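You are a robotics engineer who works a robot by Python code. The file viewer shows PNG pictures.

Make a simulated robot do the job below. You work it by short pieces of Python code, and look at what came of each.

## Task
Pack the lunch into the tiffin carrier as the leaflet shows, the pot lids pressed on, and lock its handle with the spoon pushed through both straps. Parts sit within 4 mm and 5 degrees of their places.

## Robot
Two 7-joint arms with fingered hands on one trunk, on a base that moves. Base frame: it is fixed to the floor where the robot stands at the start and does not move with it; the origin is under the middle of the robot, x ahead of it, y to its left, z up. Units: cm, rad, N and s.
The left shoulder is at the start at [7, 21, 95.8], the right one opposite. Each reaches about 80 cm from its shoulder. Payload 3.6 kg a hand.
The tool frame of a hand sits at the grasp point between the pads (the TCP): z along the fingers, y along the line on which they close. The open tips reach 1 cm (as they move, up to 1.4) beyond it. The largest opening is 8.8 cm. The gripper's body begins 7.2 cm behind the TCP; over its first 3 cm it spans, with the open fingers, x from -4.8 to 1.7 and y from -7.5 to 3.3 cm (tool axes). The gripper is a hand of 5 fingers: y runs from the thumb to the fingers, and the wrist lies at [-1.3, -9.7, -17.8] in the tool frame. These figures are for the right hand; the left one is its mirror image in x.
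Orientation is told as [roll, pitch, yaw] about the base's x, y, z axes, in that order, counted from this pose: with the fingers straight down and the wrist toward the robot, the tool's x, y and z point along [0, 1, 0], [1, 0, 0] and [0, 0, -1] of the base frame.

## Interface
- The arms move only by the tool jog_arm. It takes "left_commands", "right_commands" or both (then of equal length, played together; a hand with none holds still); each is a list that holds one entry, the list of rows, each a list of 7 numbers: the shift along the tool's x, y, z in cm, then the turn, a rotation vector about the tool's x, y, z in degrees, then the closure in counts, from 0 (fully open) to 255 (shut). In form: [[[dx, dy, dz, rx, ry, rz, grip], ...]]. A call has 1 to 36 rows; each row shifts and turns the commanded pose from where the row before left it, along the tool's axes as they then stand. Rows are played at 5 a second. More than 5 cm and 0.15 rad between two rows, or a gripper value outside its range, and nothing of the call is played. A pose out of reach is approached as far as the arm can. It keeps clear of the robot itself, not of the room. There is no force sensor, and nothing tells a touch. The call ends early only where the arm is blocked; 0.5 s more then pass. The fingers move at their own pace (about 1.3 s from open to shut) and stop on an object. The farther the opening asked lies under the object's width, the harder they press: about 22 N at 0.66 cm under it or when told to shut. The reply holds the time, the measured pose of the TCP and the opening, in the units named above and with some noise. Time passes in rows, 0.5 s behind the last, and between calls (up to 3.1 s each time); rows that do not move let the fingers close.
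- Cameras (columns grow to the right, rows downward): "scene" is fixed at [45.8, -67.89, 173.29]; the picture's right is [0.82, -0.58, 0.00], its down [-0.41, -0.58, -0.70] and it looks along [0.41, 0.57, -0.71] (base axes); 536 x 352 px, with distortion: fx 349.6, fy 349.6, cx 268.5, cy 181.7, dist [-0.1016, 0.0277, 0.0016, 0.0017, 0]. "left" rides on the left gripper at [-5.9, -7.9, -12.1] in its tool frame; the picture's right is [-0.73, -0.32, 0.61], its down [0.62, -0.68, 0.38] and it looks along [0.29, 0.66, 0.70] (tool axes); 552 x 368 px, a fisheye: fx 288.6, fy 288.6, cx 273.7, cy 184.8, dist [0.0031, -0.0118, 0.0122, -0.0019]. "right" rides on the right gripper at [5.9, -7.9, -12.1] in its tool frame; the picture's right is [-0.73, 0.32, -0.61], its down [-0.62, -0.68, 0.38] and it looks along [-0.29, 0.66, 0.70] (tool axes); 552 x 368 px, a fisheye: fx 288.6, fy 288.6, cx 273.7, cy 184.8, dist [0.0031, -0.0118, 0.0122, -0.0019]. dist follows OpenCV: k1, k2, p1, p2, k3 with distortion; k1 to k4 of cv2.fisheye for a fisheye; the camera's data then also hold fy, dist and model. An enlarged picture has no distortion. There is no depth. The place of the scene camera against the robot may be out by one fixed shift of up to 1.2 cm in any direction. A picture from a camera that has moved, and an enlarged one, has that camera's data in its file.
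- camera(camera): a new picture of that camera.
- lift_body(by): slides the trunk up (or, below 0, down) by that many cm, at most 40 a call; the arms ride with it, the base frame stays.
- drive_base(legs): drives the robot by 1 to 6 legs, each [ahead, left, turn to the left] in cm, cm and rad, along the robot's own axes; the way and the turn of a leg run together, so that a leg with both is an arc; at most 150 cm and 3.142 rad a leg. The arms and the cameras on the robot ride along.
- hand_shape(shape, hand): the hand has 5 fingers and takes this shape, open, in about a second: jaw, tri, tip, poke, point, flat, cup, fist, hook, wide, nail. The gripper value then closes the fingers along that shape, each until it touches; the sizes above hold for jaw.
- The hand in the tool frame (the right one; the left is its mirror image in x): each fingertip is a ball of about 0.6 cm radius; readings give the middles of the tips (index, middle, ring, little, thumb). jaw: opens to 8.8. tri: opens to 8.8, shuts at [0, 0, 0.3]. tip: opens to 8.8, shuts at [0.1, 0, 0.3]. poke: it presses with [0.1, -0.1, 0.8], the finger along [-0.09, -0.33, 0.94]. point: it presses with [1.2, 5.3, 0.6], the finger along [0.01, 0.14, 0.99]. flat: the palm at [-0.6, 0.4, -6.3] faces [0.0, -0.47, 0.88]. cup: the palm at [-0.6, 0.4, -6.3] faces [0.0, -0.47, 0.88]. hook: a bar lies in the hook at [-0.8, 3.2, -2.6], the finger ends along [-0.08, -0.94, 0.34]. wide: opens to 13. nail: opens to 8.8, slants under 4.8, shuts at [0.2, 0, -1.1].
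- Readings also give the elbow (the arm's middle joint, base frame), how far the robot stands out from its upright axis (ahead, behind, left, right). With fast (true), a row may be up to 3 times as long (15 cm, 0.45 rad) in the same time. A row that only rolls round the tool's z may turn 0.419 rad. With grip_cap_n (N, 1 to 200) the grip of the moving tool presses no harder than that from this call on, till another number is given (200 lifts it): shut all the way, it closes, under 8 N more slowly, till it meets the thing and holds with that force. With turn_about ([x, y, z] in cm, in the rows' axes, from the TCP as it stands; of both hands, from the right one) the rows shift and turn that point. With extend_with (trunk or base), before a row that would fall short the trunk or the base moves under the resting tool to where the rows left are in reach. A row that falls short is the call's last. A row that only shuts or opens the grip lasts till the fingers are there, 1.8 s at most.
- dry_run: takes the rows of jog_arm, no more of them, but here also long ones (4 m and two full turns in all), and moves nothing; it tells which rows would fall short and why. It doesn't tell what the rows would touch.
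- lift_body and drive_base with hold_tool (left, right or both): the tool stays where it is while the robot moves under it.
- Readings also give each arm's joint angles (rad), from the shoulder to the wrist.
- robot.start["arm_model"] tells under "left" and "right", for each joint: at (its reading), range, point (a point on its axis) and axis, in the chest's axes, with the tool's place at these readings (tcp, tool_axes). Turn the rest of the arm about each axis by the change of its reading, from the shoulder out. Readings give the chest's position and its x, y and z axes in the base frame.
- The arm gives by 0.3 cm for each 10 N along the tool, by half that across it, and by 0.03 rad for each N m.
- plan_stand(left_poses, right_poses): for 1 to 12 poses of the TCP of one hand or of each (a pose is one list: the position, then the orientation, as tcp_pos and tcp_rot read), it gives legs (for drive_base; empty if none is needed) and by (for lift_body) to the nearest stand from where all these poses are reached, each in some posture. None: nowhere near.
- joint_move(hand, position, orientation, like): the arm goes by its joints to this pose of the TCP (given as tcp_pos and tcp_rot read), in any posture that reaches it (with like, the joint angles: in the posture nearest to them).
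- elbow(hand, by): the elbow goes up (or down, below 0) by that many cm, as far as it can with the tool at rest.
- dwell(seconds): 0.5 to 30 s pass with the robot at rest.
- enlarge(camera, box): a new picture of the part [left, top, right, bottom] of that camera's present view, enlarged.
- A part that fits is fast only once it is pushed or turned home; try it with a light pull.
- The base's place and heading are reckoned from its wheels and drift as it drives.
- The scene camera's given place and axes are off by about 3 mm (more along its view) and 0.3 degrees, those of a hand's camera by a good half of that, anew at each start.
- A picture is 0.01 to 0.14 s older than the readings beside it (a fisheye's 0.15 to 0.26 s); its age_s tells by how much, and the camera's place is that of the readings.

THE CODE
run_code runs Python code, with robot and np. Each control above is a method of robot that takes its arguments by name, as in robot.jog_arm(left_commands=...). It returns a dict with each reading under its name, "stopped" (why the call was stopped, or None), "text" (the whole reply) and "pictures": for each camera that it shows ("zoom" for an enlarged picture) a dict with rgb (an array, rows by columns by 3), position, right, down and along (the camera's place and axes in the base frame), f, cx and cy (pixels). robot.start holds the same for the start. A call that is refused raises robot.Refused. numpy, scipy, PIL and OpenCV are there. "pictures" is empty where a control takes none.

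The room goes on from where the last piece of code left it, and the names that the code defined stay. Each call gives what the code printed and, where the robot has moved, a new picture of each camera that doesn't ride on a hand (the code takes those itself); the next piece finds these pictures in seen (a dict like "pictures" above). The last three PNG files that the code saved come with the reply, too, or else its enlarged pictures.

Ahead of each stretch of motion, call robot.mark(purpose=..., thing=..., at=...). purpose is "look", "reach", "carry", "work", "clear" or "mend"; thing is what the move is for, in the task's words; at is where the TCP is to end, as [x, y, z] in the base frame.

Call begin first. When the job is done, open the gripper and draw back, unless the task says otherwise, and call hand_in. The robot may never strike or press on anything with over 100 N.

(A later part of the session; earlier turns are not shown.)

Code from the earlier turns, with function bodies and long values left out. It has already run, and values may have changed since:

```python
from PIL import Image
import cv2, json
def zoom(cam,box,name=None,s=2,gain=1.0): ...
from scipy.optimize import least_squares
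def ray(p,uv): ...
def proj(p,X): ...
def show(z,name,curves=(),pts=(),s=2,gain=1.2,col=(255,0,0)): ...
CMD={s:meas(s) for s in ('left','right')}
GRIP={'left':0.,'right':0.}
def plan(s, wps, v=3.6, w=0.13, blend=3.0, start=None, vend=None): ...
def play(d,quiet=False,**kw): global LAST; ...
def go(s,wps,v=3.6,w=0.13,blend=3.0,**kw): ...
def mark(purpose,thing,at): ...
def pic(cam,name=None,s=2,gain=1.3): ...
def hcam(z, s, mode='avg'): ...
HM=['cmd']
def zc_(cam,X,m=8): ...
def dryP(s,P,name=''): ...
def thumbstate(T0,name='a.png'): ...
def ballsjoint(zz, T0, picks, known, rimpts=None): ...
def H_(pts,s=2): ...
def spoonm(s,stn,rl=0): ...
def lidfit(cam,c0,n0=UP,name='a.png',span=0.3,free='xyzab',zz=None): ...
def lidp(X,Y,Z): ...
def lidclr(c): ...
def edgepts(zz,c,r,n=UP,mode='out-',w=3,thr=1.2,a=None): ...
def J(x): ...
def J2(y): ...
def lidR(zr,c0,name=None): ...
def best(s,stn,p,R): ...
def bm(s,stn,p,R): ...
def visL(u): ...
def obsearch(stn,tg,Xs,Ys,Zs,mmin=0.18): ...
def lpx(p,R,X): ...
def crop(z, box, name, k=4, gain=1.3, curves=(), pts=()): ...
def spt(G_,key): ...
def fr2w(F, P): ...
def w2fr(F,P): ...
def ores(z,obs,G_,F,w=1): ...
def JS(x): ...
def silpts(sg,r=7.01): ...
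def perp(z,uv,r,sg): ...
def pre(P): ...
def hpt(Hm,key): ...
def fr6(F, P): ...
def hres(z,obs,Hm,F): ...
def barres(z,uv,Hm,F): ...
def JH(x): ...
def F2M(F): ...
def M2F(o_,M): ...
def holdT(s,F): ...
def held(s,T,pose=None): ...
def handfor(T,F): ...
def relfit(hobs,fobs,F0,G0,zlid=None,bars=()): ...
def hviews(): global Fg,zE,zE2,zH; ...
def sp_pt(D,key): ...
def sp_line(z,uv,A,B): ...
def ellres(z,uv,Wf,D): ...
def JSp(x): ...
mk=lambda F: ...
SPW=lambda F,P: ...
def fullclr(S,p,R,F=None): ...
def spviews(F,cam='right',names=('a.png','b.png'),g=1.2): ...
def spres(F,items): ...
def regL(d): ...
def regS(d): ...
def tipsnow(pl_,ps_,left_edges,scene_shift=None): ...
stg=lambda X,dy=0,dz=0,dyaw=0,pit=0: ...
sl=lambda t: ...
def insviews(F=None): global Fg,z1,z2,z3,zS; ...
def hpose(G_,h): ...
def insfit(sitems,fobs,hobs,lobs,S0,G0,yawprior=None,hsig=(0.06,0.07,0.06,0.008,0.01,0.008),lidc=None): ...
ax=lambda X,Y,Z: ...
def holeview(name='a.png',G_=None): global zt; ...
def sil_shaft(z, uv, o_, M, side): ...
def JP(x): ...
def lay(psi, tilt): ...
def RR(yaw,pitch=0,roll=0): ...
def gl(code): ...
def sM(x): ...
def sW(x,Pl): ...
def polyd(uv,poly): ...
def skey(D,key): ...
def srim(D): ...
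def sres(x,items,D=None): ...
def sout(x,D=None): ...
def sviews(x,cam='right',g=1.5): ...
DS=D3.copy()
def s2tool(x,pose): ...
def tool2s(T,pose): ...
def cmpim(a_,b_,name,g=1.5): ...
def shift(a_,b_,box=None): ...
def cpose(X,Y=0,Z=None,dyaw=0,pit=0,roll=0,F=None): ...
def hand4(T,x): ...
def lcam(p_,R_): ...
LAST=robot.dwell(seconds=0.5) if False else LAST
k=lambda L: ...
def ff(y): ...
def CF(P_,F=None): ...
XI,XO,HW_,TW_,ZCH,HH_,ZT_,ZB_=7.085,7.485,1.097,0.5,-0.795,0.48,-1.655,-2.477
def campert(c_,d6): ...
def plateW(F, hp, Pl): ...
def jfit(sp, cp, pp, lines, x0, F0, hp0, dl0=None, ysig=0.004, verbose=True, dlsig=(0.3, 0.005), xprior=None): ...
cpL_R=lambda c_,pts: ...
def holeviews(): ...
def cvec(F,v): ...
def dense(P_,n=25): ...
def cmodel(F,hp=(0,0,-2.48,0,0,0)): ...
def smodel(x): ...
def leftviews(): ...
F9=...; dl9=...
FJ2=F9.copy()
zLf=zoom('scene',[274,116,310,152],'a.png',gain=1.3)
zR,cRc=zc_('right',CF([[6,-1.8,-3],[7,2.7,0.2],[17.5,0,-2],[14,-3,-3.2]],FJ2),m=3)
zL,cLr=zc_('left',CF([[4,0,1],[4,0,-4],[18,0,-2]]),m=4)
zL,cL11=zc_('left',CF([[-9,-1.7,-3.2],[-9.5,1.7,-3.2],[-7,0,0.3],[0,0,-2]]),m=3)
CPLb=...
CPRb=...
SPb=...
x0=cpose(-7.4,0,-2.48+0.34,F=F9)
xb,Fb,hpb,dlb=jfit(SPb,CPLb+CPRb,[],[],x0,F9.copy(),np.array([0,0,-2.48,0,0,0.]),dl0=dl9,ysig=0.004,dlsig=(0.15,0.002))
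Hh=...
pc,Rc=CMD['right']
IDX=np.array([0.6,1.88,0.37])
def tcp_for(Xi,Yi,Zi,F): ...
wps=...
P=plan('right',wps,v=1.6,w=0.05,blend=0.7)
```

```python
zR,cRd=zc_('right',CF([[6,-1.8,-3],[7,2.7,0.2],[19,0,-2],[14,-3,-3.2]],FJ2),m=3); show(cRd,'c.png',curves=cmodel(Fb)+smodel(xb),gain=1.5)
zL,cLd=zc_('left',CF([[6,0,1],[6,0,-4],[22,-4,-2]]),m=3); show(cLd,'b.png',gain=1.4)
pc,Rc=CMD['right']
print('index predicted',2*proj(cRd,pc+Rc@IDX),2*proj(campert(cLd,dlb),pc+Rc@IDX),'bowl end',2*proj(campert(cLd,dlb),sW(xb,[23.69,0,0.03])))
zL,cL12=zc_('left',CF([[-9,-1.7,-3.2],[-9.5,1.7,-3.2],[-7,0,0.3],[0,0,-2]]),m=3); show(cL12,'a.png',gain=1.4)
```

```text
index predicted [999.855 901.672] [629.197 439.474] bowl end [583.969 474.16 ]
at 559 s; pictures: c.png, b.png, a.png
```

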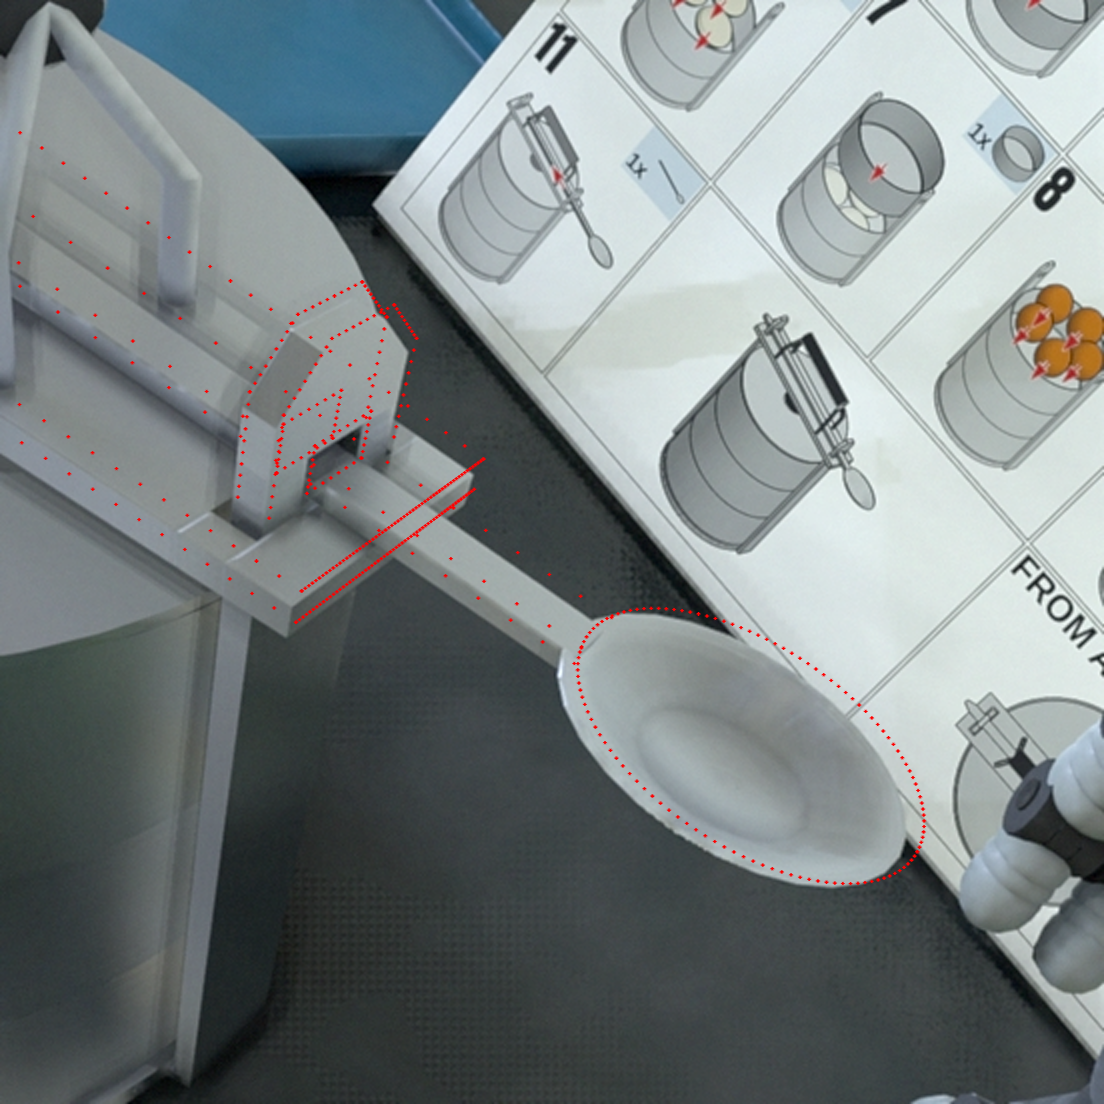

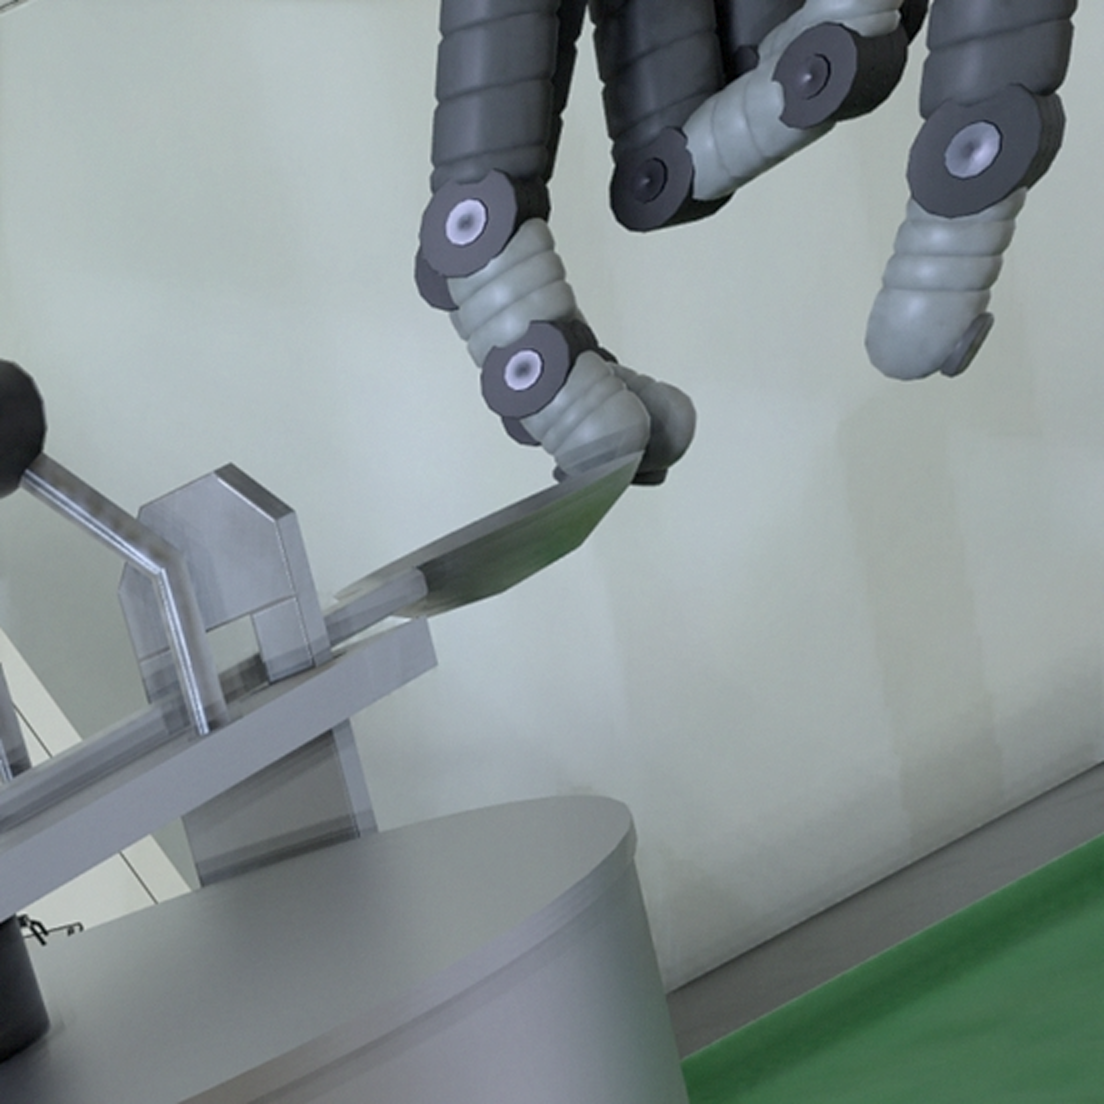

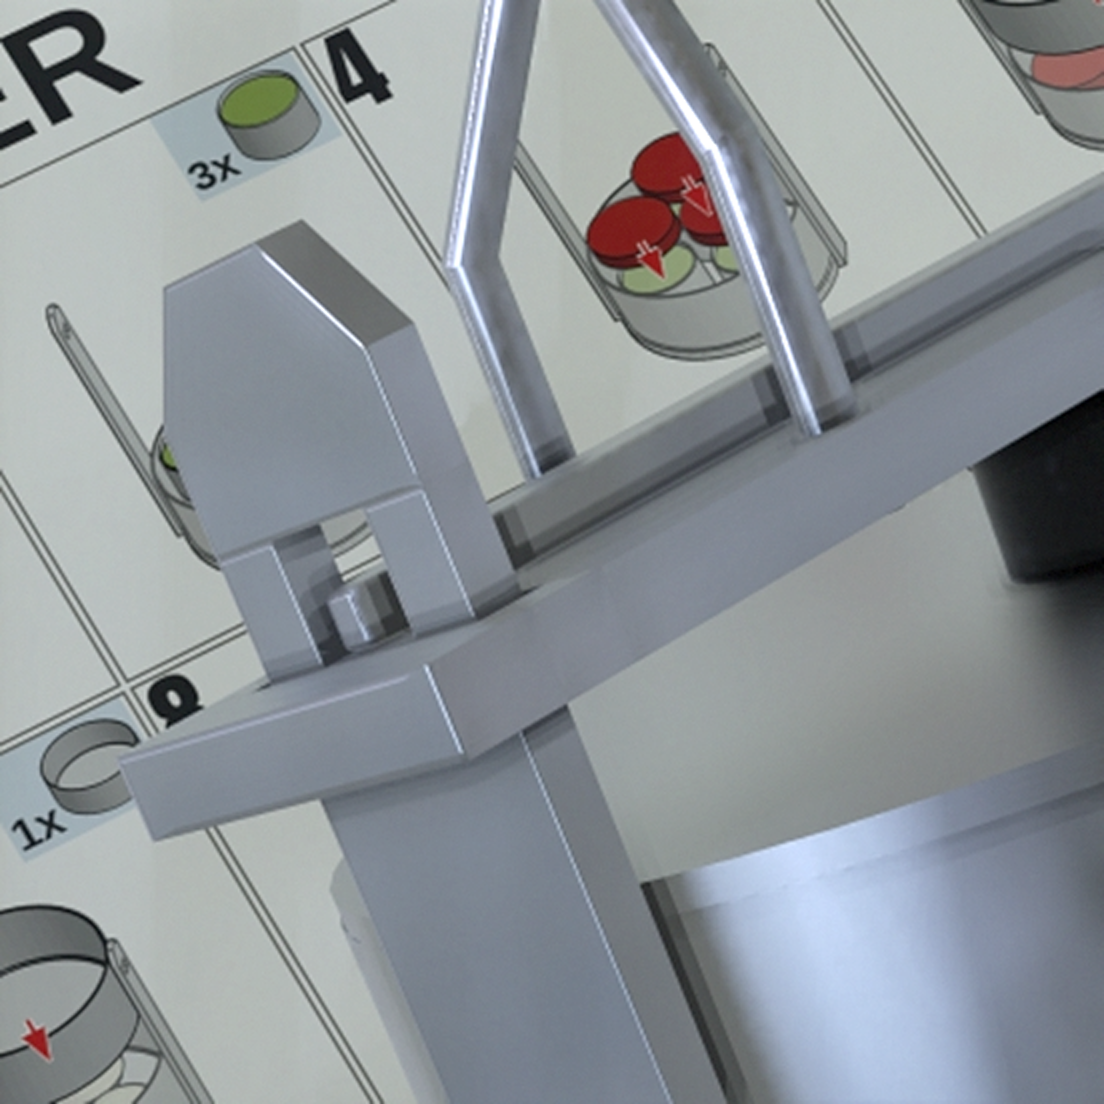

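```python
CPLd=CPLb[:9]+cpL_R(cLd,[((XI,-TW_,0),(214,472),.5),((XO,-TW_,0),(231,463),.5),((XI,-HW_,ZCH),(276,521),.5),((XO,-HW_,ZCH),(294,512),.5),((XI,TW_,0),(140,510),.3),((XI,-HH_,ZT_),(249,616),.4)])
CPRd=[('R',cRd,P_,uv,w_) for P_,uv,w_ in [((XI,-TW_,0),(289,332),.5),((XO,-TW_,0),(320,355),.4),((XI,-HW_,ZCH),(245,409),.5),((XO,-HW_,ZCH),(277,431),.5),((XO,HW_,ZCH),(410,350),.5),((XO,-HH_,ZT_),(309,455),.5),((XO,HH_,ZT_),(361,427),.5)]]
SPd=[('R',cRd,'b',None,[(560,668),(565,700),(610,765),(690,838),(760,875),(830,886),(885,872),(906,835),(895,790),(850,722),(740,638),(660,614)],.5),('R',cRd,'p','btJ',[(598,620)],.3),('R',cRd,'e','bt',[(400,487),(590,617)],.5),('R',cRd,'e','fb',[(395,558),(558,668)],.4),
('L',cLd,'b',None,[(643,452),(335,598),(500,508)],.4),('L',cLd,'e','bt',[(2,790),(165,700)],.4)]+[s_ for s_ in SPb if s_[1] is cL11]
xd,Fd,hpd,dld=jfit(SPd,CPLd+CPRd,[],[],xb,Fb.copy(),np.array([0,0,-2.48,0,0,0.]),dl0=dlb,ysig=0.004,dlsig=(0.15,0.002))
print('junction',w2fr(Fd,sW(xd,[DS[4],0,0])),'end',w2fr(Fd,sW(xd,[DS[5]+DS[6],0,0.03])))
cl_=campert(cLd,dld)
sb=least_squares(lambda q_:np.r_[proj(cRd,q_).ravel()-H_([(1003,890)]).ravel(),proj(cl_,q_).ravel()-H_([(604,431)]).ravel()],pc+Rc@IDX)
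print('index',w2fr(Fd,sb.x[None]),sb.fun,'by readings',w2fr(Fd,(pc+Rc@IDX)[None]),'radius px',2*cRd['f']*0.6/np.linalg.norm(sb.x-cRd['position']))
show(cl_,'b.png',curves=cmodel(Fd)+smodel(xd),pts=[sb.x],gain=1.4)
show(cRd,'c.png',curves=cmodel(Fd)+smodel(xd),pts=[sb.x],gain=1.4)
```

```text
F [ 87.66  26.3  105.94] 25.15 plate [-0.    0.   -2.48] [-0. -0. -0.] dl [ 0.48 -0.57 -0.19] [0.03 0.03 0.61]
tip mid [-7.69 -0.17 -2.21] neck mid [ 9.41  0.01 -2.3 ] dyaw,pitch,roll [0.6  0.28 0.07] (hole middle Z -2.07)
res [ 0.3  0.1 -1.4 -0.2  0.7  0.2  0.2 -0.2 -1.3 -1.1  0.1  0.1 -0.5  0.4 -0.5 -0.5 -0.2 -0.1 -0.  -0.1  0.6  0.6  0.2 -0.7 -0.1 -0.3 -0.3  0.2 -0.4 -0.2 -0.1
 -1.1 -1.2  0.7  0.6 -0.  -0.5 -0.1  0.3  0.3  0.   0.   0.   0.2 -0.6  0.2  0.6 -0.   0.1  0.1  0.1  0.3 -0.6 -0.2 -0.  -0.2  0.  -0.1  0.2 -0.3 -0.2 -0.5
  0.   0.   0.3 -0.4  0.8 -0.2 -0.6 -0.5 -0.1 -0.3 -0.3  0.6 -0.3  1.1  0.7 -0.7 -0.1  0.2 -1.7 -0.6  0.  -0.1 -0.   0.  -0.1  0.  -0.4 -0.   0.   0.  -0.
 -0.  -0. ]
junction [[10.991  0.025 -2.137]] end [[16.003  0.078 -2.131]]
index [[17.441  0.335 -1.797]] [ 0.302 -1.192  1.115  0.44 ] by readings [[17.487  0.083 -1.797]] radius px 43.027114434157184
at 559 s; pictures: b.png, c.png
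```

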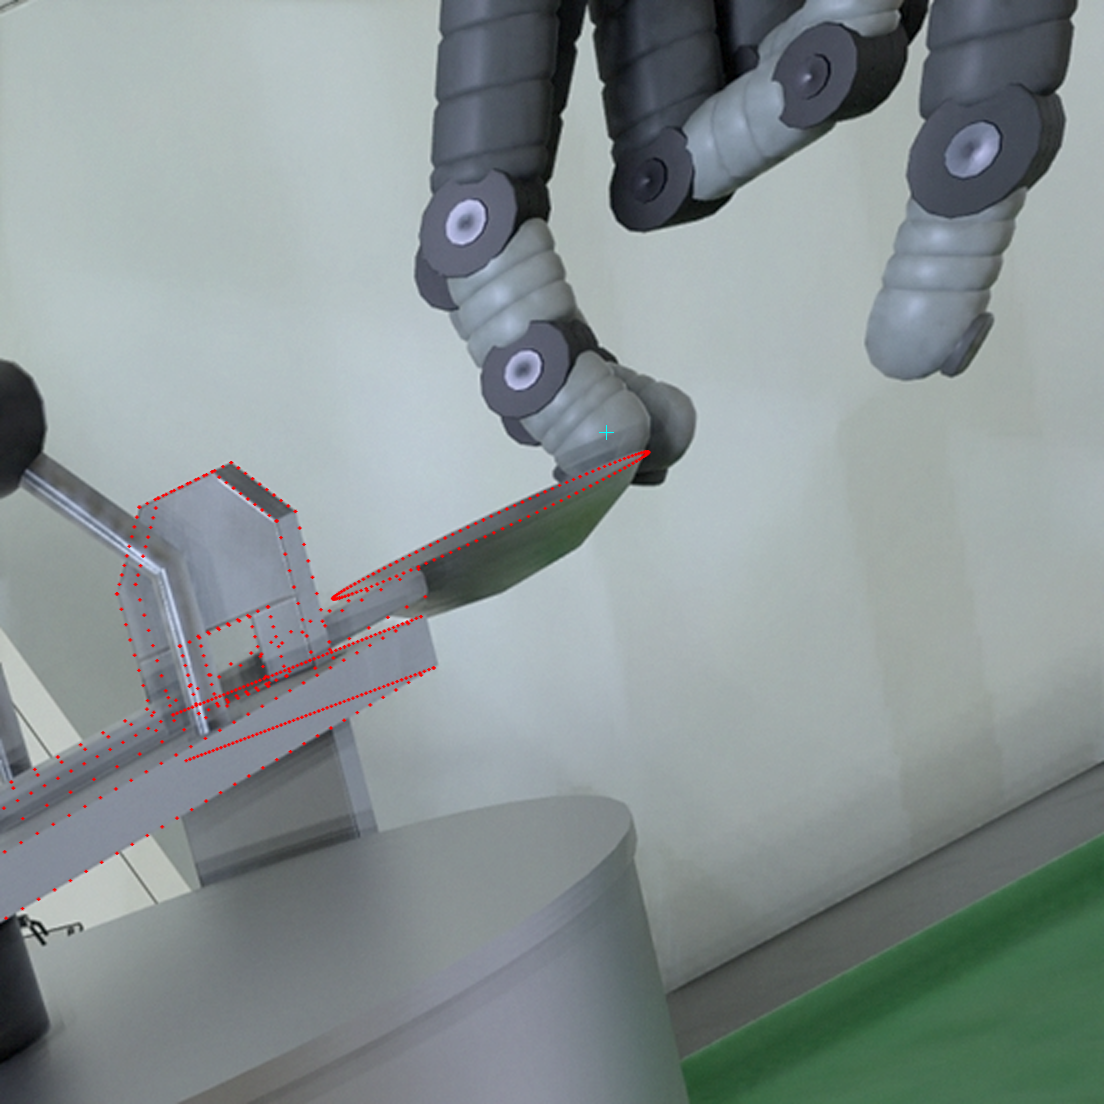

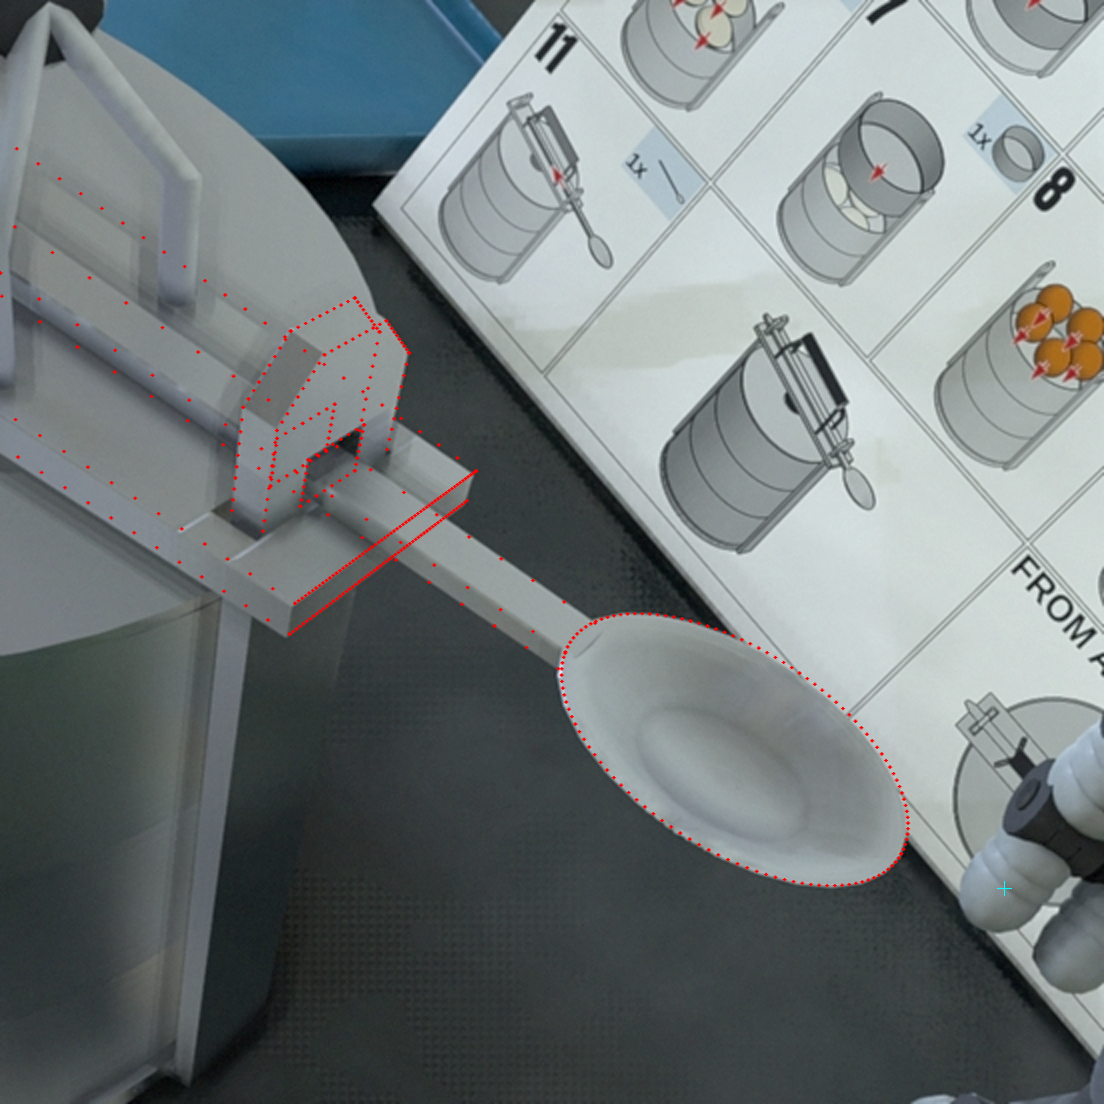

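```python
pc,Rc=CMD['right']
w1=pc+cvec(Fd,[-0.5,-0.2,-0.24]); w2=pc+cvec(Fd,[-2.5,-0.2,-0.27])
mark('work','spoon through the straps',w2)
go('right',[(w1,Rc,GRIP['right']),(w2,Rc,GRIP['right'])],v=0.45,w=0.05,blend=0.15)
```

```text
t 561.3 stopped None chest [34.54, 42.21, 122.64]
  right [92.37, 11.09, 104.08] [8.1, -4.1, 25.7] w 2.34 q [1.69, 1.35, -1.77, 1.66, 1.78, -0.78, -0.08] elb [56.2, -5.87, 123.1]
  lag [-0.12 -0.2   0.05] [ 0.41 -0.05  0.19]
at 561 s; pictures: scene
```

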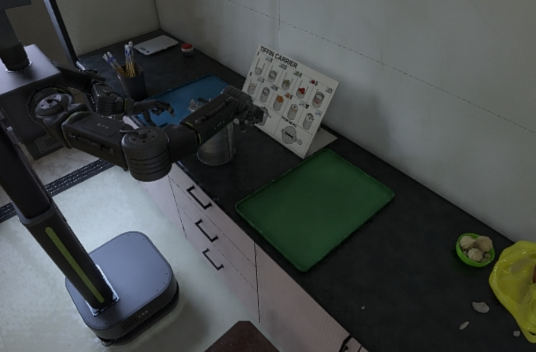

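```python
zR,cRe=zc_('right',CF([[6,-1.8,-3],[7,2.7,0.2],[16,0,-2],[13,-3,-3.2]],FJ2),m=3); show(cRe,'c.png',gain=1.5)
zR,cRf=zc_('right',CF([[-10,-1.8,-3],[-7.5,1.5,0.2],[-3,0,-2],[-3,-1.8,-3.2]],FJ2),m=3); show(cRf,'b.png',gain=1.4)
zL,cL13=zc_('left',CF([[-9,-1.7,-3.2],[-9.5,1.7,-3.2],[-7,0,0.3],[0,0,-2]]),m=3); show(cL13,'a.png',gain=1.4)
```

```text
at 561 s; pictures: c.png, b.png, a.png
```

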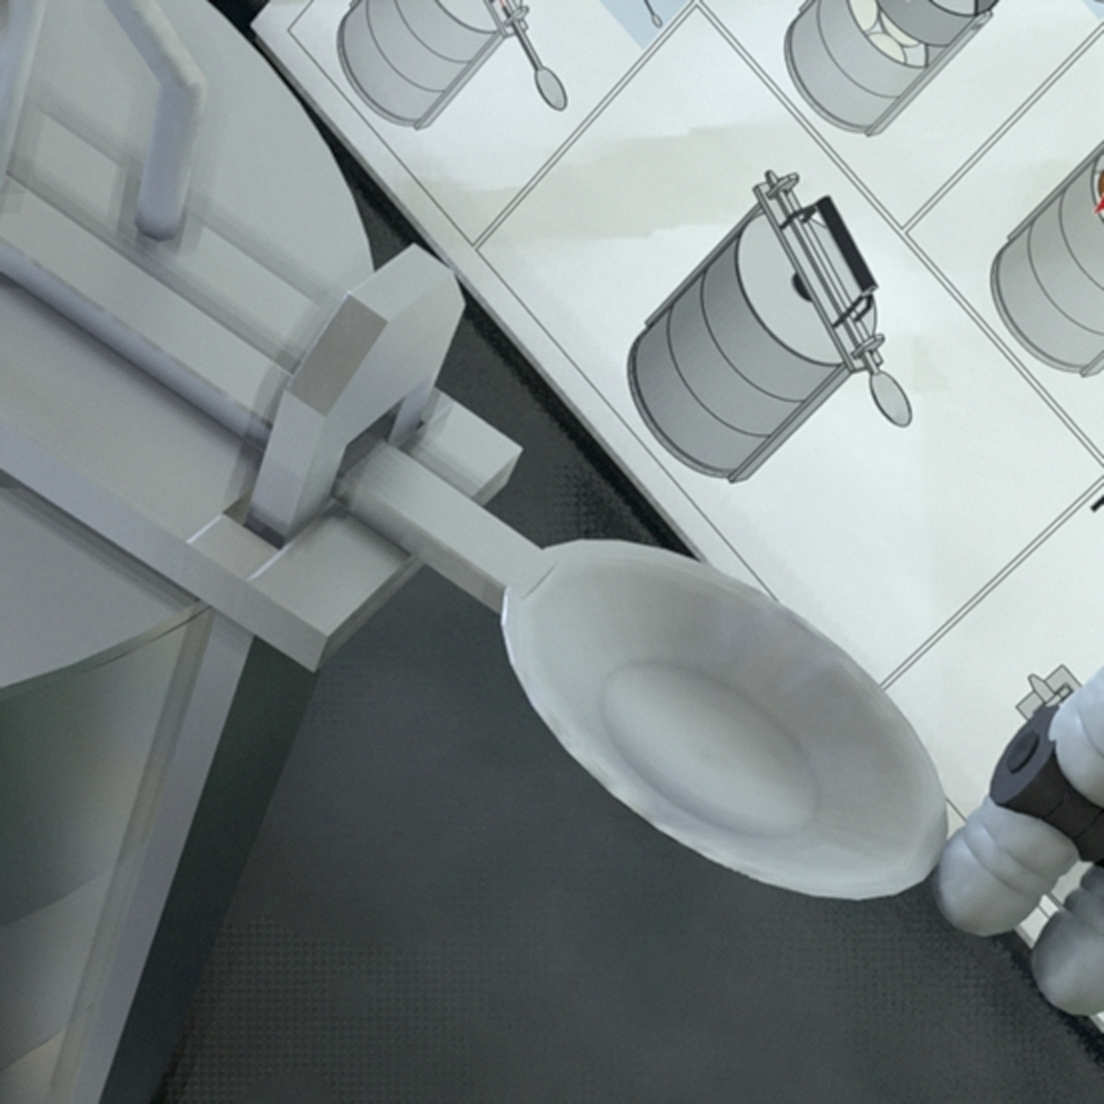

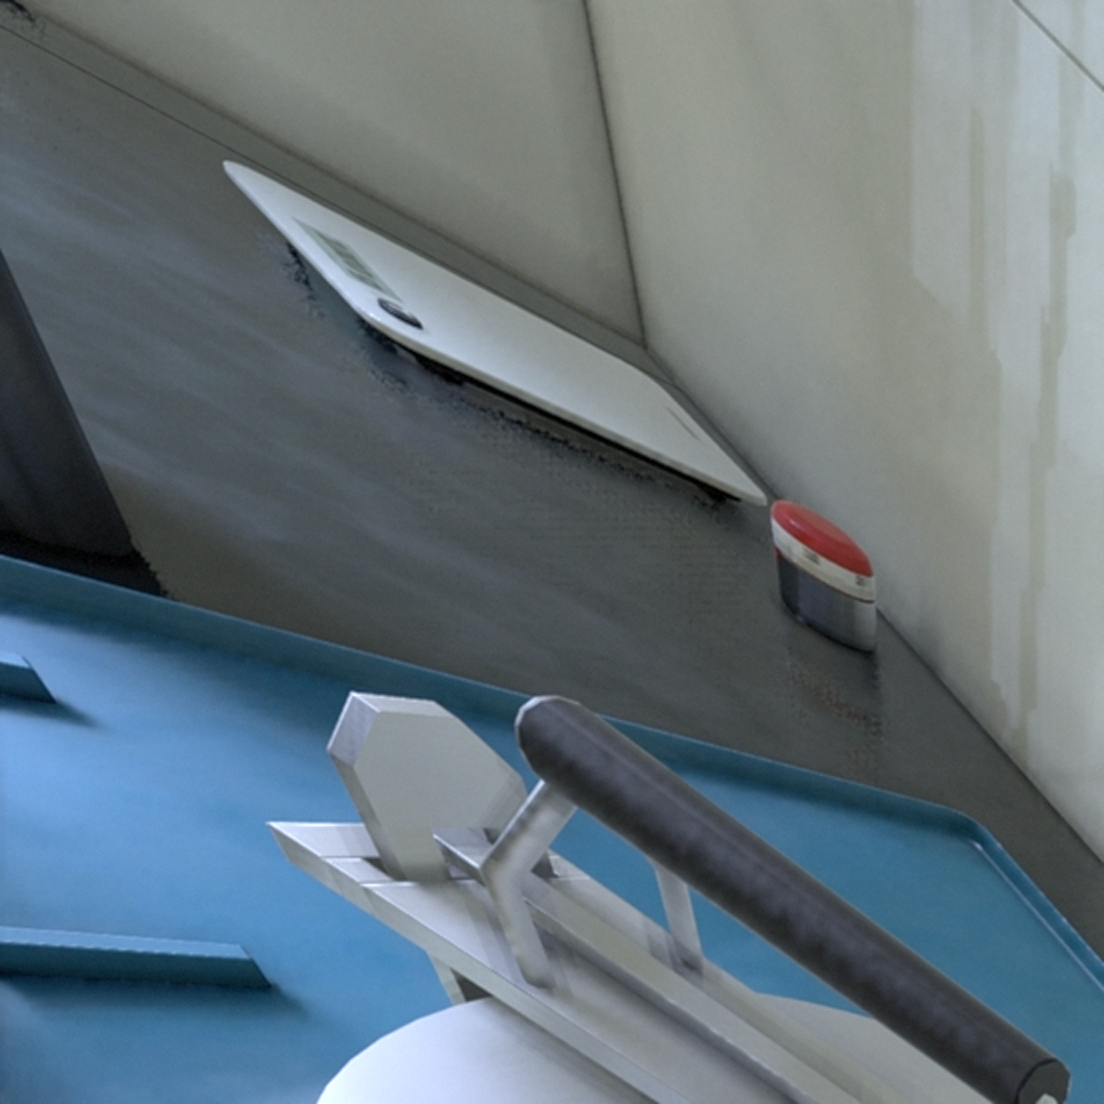

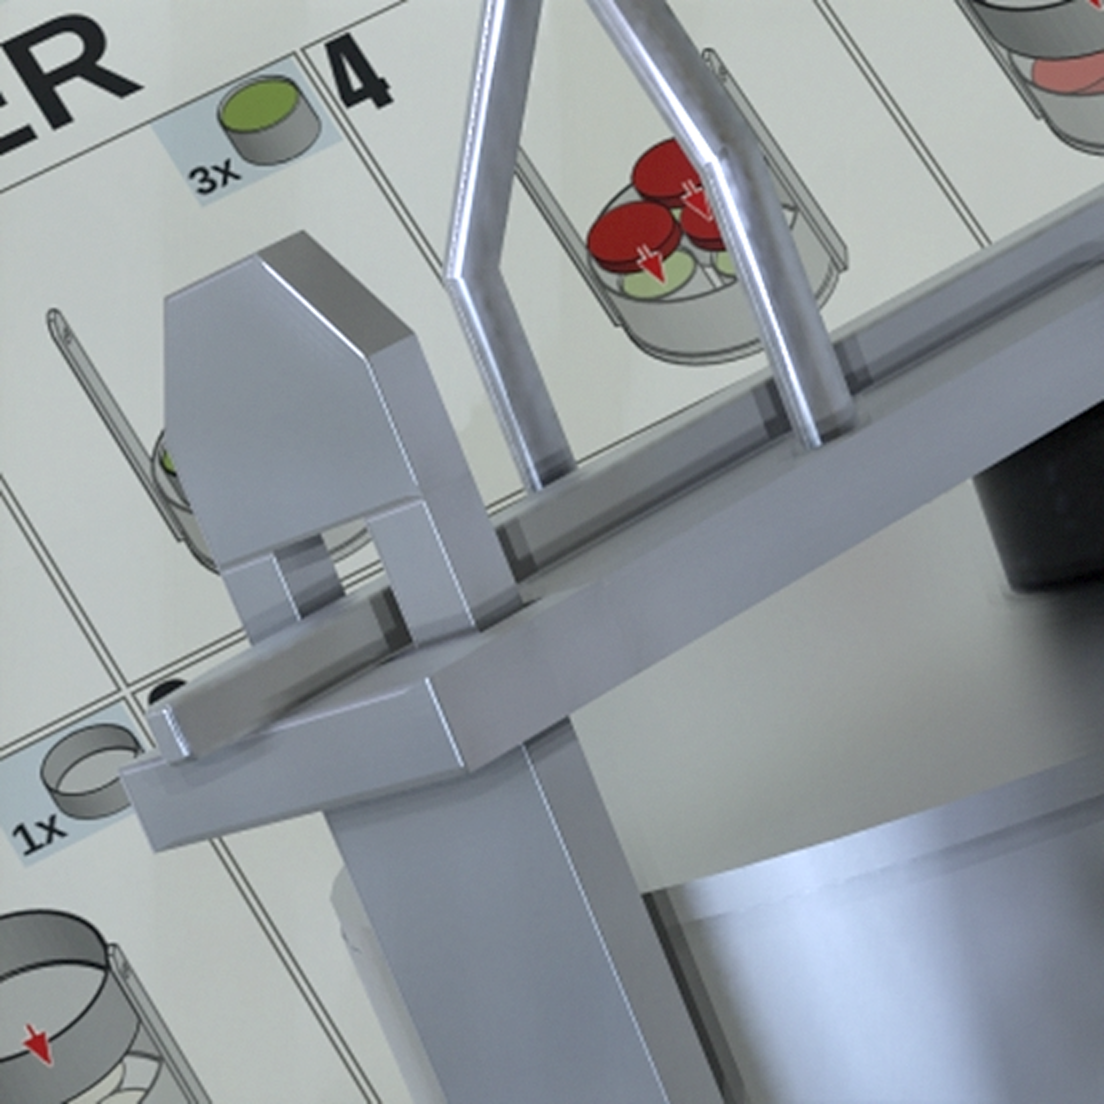

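```python
CPLe=cpL_R(cL13,[((-XO,TW_,0),(164,299),.4),((-XO,-TW_,0),(259,255),.4),((-XI,-TW_,0),(303,230),.4),((-XO,-HW_,ZCH),(366,359),.4),((-XI,-HW_,ZCH),(414,334),.4),((-XO,-HH_,ZT_),(366,520),.4),((-XO,HH_,ZT_),(272,553),.4),((-XO,-HW_,ZT_),(422,498),.3),((-XO,HW_,ZT_),(221,570),.3)])
CPRe=[('R',cRe,P_,uv,w_) for P_,uv,w_ in [((XI,-TW_,0),(349,293),.5),((XO,-TW_,0),(388,321),.5),((XI,TW_,0),(415,243),.4),((XO,TW_,0),(453,268),.4),((XO,HW_,ZCH),(466,304),.4),((XI,-HW_,ZCH),(287,390),.5),((XO,-HW_,ZCH),(324,417),.5),((XO,-HH_,ZT_),(345,447),.3)]]
CPRe+=[('R',cRf,P_,uv,w_) for P_,uv,w_ in [((-XO,-TW_,0),(351,692),.4),((-XI,-TW_,0),(378,709),.3),((-XO,-HW_,ZCH),(327,751),.4),((-XI,-HW_,ZCH),(351,767),.3),((-XO,TW_,0),(437,700),.3),((-XI,-HH_,ZT_),(432,828),.4)]]
SPe=[('R',cRe,'b',None,[(501,620),(520,685),(570,752),(660,832),(760,880),(860,899),(920,883),(946,830),(930,765),(870,680),(780,603),(700,560),(600,540)],.4),('R',cRe,'p','btJ',[(543,550)],.3),('R',cRe,'p','ftJ',[(507,586)],.3),('R',cRe,'e','bt',[(15,180),(285,378),(400,450),(540,548)],.4),('R',cRe,'e','fb',[(420,560),(500,613)],.4),
('L',cL13,'p','btT',[(145,713)],.3),('L',cL13,'p','ftT',[(168,705)],.3),('L',cL13,'p','fbT',[(188,757)],.3),('L',cL13,'p','bbT',[(165,763)],.3),('L',cL13,'e','bt',[(250,645),(385,578),(495,510),(700,398),(1102,188)],.4)]
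x0=cpose(-9.2,0,-2.14,F=Fd)
xe,Fe,hpe,dle=jfit(SPe,CPLe+CPRe,[],[],x0,Fd.copy(),np.array([0,0,-2.48,0,0,0.]),dl0=dld,ysig=0.004,dlsig=(0.25,0.002))
print('junction',w2fr(Fe,sW(xe,[DS[4],0,0])),'end',w2fr(Fe,sW(xe,[DS[5]+DS[6],0,0.03])))
def onplane(c_,uv,F,axis,val):
    o_=np.ravel(w2fr(F,c_['position'][None])); q_=np.ravel(w2fr(F,(c_['position']+np.ravel(ray(c_,np.ravel(H_([uv])))))[None]))-o_
    return o_+q_*(val-o_[axis])/q_[axis]
cl_=campert(cL13,dle)
print('tip on Y=0',np.round(onplane(cl_,(166.5,734.5),Fe,1,0),2),'plate left end',np.round(onplane(cl_,(427,677),Fe,1,-1.7),2),np.round(onplane(cl_,(119,771),Fe,1,1.7),2))
print('junction on Z',np.round(onplane(cRe,(525,568),Fe,2,-2.14),2),'plate right end',np.round(onplane(cRe,(328,634),Fe,2,-2.48),2),np.round(onplane(cRe,(522,449),Fe,2,-2.48),2))
```

```text
F [ 87.59  26.22 106.1 ] 25.37 plate [ 0.    0.   -2.48] [-0.  0.  0.] dl [ 0.41 -0.68  0.02] [0.06 0.03 0.58]
tip mid [-9.37 -0.35 -2.2 ] neck mid [ 7.73 -0.12 -2.3 ] dyaw,pitch,roll [0.77 0.34 0.83] (hole middle Z -2.07)
res [ 0.1  0.3 -0.1  0.6  0.1  0.2  0.2 -0.9 -1.3 -1.2 -0.5  0.  -0.3 -0.3  0.3 -0.3  1.  -2.2  0.1 -1.  -0.5 -0.6 -0.7 -0.9 -0.4 -0.6 -0.5 -0.  -0.2 -0.3  0.1
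 -0.3  0.7 -0.8 -1.1  0.2  0.4 -0.1 -0.6 -0.2  0.2  0.2  0.2 -0.1  0.1  0.1 -0.5  0.   0.7 -0.2  0.3  0.   0.1  0.2 -0.6 -0.3  0.1  0.1 -0.1 -0.3  0.2  0.4
 -0.1 -0.3 -1.  -0.2  0.2  0.2  0.  -0.2  0.3 -0.3  0.4  0.2  0.2 -0.6  0.7  0.   0.  -0.1  0.3 -0.1 -0.3 -0.5  0.9  0.2  0.  -0.2  1.   0.1 -0.1 -0.1  0.3
  0.   0.   0.  -0.   0.   0. ]
junction [[ 9.312 -0.097 -2.147]] end [[14.323 -0.029 -2.147]]
tip on Y=0 [-9.12  0.   -2.26] plate left end [-8.44 -1.7  -2.5 ] [-8.45  1.7  -2.52]
junction on Z [ 9.3  -0.05 -2.14] plate right end [ 8.37 -1.73 -2.48] [ 8.4   1.58 -2.48]
at 561 s; pictures: none, as the robot has not moved
```

```python
pc,Rc=CMD['right']
pr_end=np.array([92.0,-5.0,107.0]); Rr_end=RR(10,0,0)
PR=plan('right',[(pc+cvec(Fe,[3.5,0,0.1]),Rc,GRIP['right']),(pr_end,Rr_end,0)],v=2.6,w=0.08,blend=1.5)
pl_end=np.array([80.5,57,102.5]); Rl_end=RR(-10,19,-13)
PL=plan('left',[(np.array([77.5,46,99.8]),RR(-5,26,-19),60),(pl_end,Rl_end,0)],v=2.6,w=0.08,blend=3)
for p_,R_,g_ in PR: print(np.round(np.ravel(w2fr(Fe,p_[None])),1),round(g_),end=' | ')
print()
for p_,R_,g_ in PL: print(round(np.linalg.norm((p_+R_@[0,5.5,0.5])[:2]-Fe[:2]),1),round(g_),end=' | ')
dryP('right',PR,'R'); dryP('left',PL,'L')
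zv,cv1=zc_('left',CF([[-8,0,-21],[8,-5,-21],[0,0,3],[0,-8,-21],[10,0,-2]]),m=6); show(cv1,'a.png',gain=1.3)
```

```text
[16.7 -2.  -2. ] 185 | [19.  -2.2 -1.9] 180 | [21.2 -3.4 -1.4] 149 | [23.3 -4.8 -0.9] 113 | [25.4 -6.3 -0.3] 78 | [27.5 -7.7  0.2] 43 | [29.3 -8.9  0.7] 13 | [30.1 -9.4  0.9] 0 | 
14.9 78 | 16.1 73 | 17.7 67 | 19.5 60 | 21.4 50 | 23.4 38 | 25.4 26 | 27.4 14 | 29.1 4 | 29.8 0 | dry R every row is in reach
dry L every row is in reach
at 561 s; pictures: scene, a.png
```

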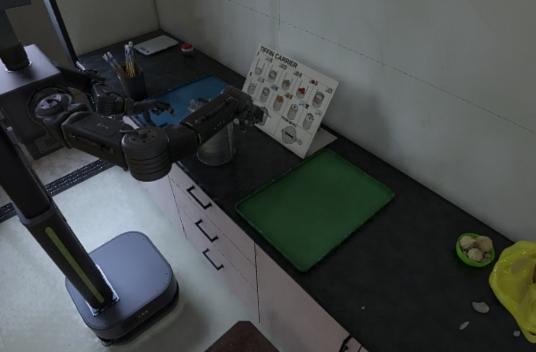

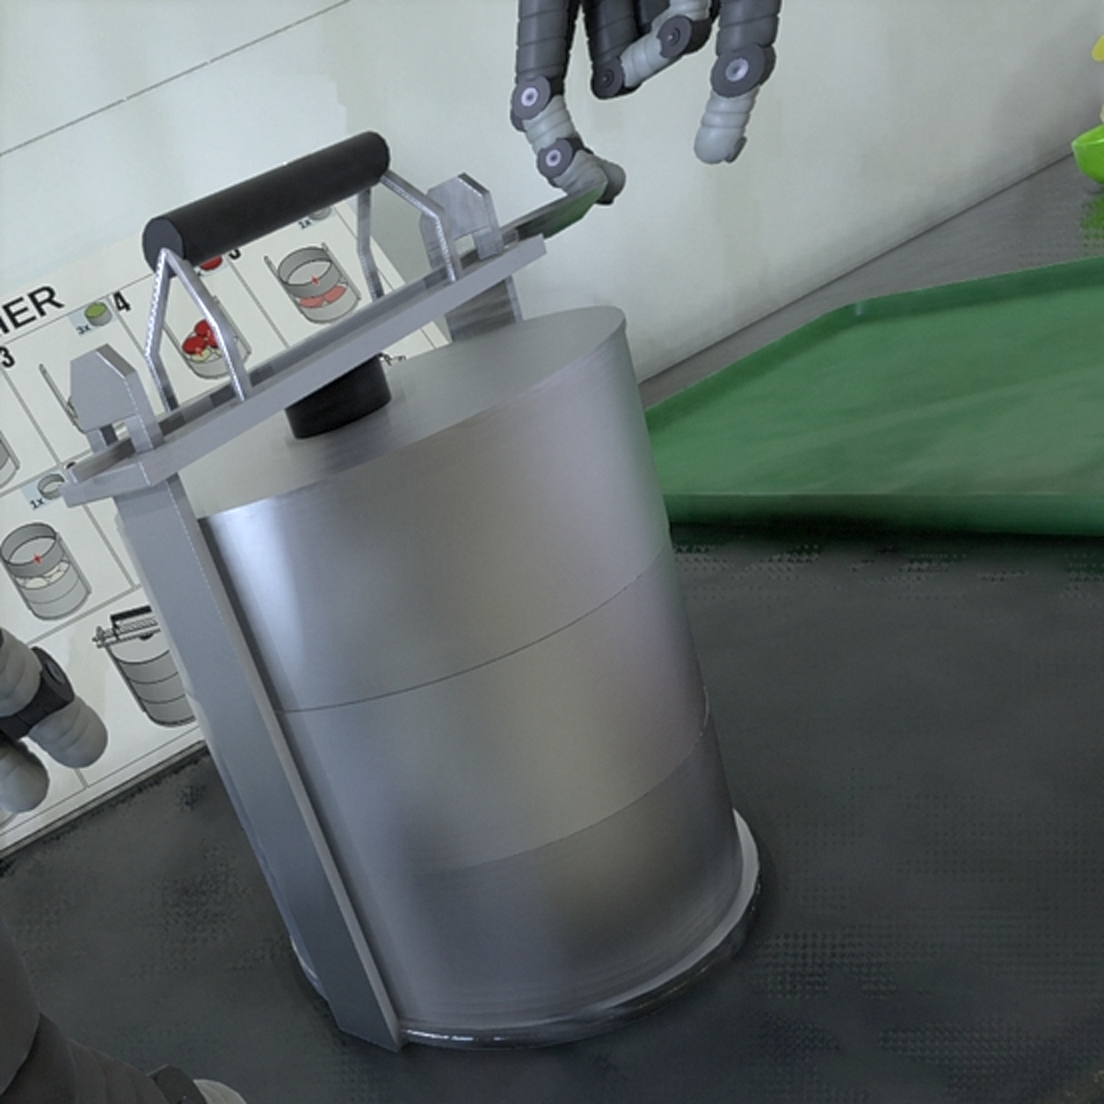

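```python
mark('clear','tiffin carrier',pr_end)
play({'right':PR,'left':PL})
print(LAST['right_grip_width'],LAST['left_grip_width'])
```

```text
t 564.1 stopped None chest [34.46, 42.34, 122.75]
  right [91.99, -5.25, 107.05] [0.0, 0.1, 9.8] w 7.96 q [1.73, 1.45, -1.68, 1.41, 1.66, -0.98, -0.13] elb [52.98, -7.16, 123.35]
  left [80.52, 56.85, 102.31] [-12.9, -19.3, -10.2] w 8.19 q [1.1, 1.03, -1.34, 2.34, 0.46, -0.95, 1.29] elb [52.73, 90.37, 115.09]
  lag [-0.01 -0.25  0.05] [-0.01  0.06 -0.2 ]
  lag [ 0.02 -0.15 -0.19] [ 0.06 -0.27 -0.16]
7.96 8.19
at 564 s; pictures: scene
```

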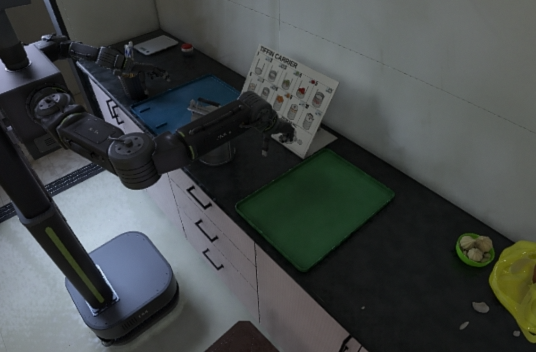

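```python
zl=pic('left','a.png'); zr=pic('right','b.png'); zs=pic('scene','c.png')
```

```text
at 566 s; pictures: a.png, b.png, c.png
```

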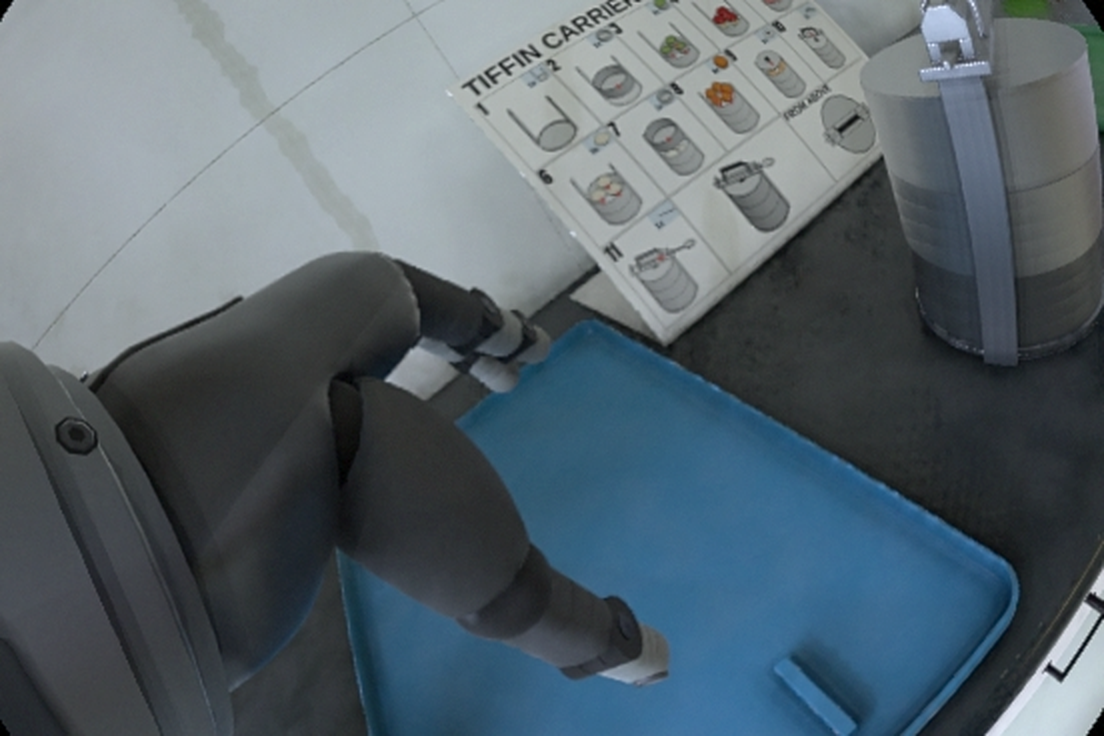

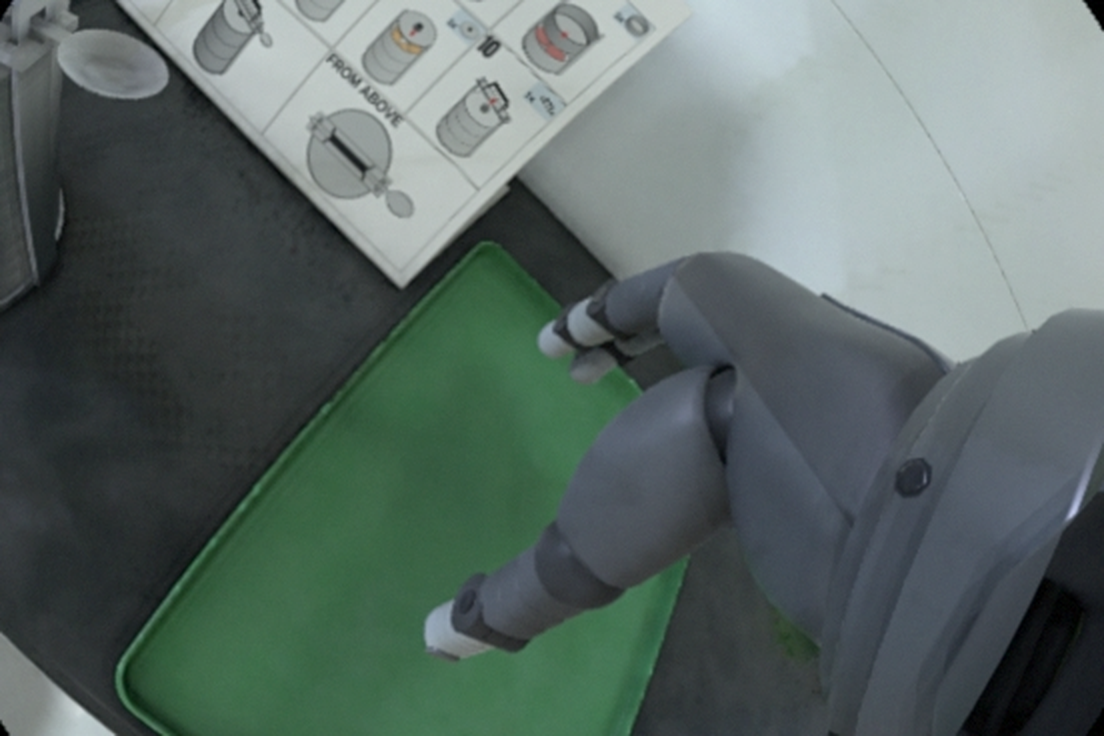

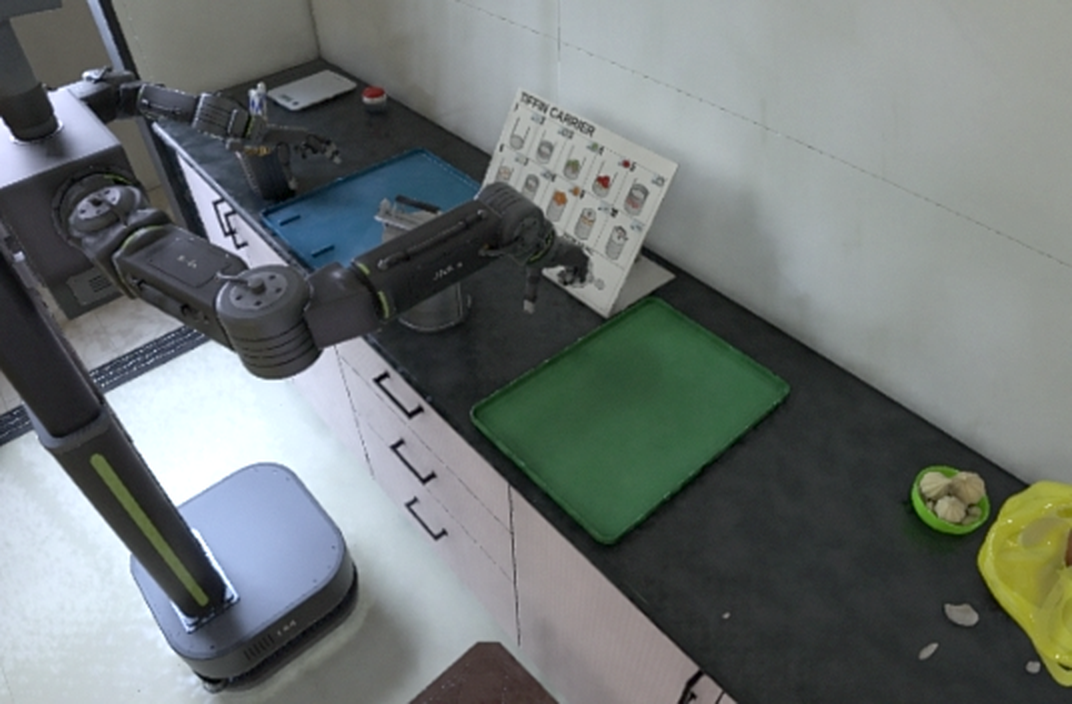

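```python
zq=zoom('right',[0,0,90,90]); cq=hcam(zq,'right',HM[0]); show(cq,'b.png',gain=1.5)
zq2=zoom('left',[440,0,510,70],'a.png',gain=1.3)
s0=robot.start['pictures']['scene']['rgb']; s1=zs['rgb']
Image.fromarray(np.clip(np.concatenate([s0,s1],0)*1.4,0,255).astype(np.uint8)).resize((536*2,704*2),Image.BICUBIC).save('c.png')
```

```text
at 569 s; pictures: b.png, a.png, c.png
```

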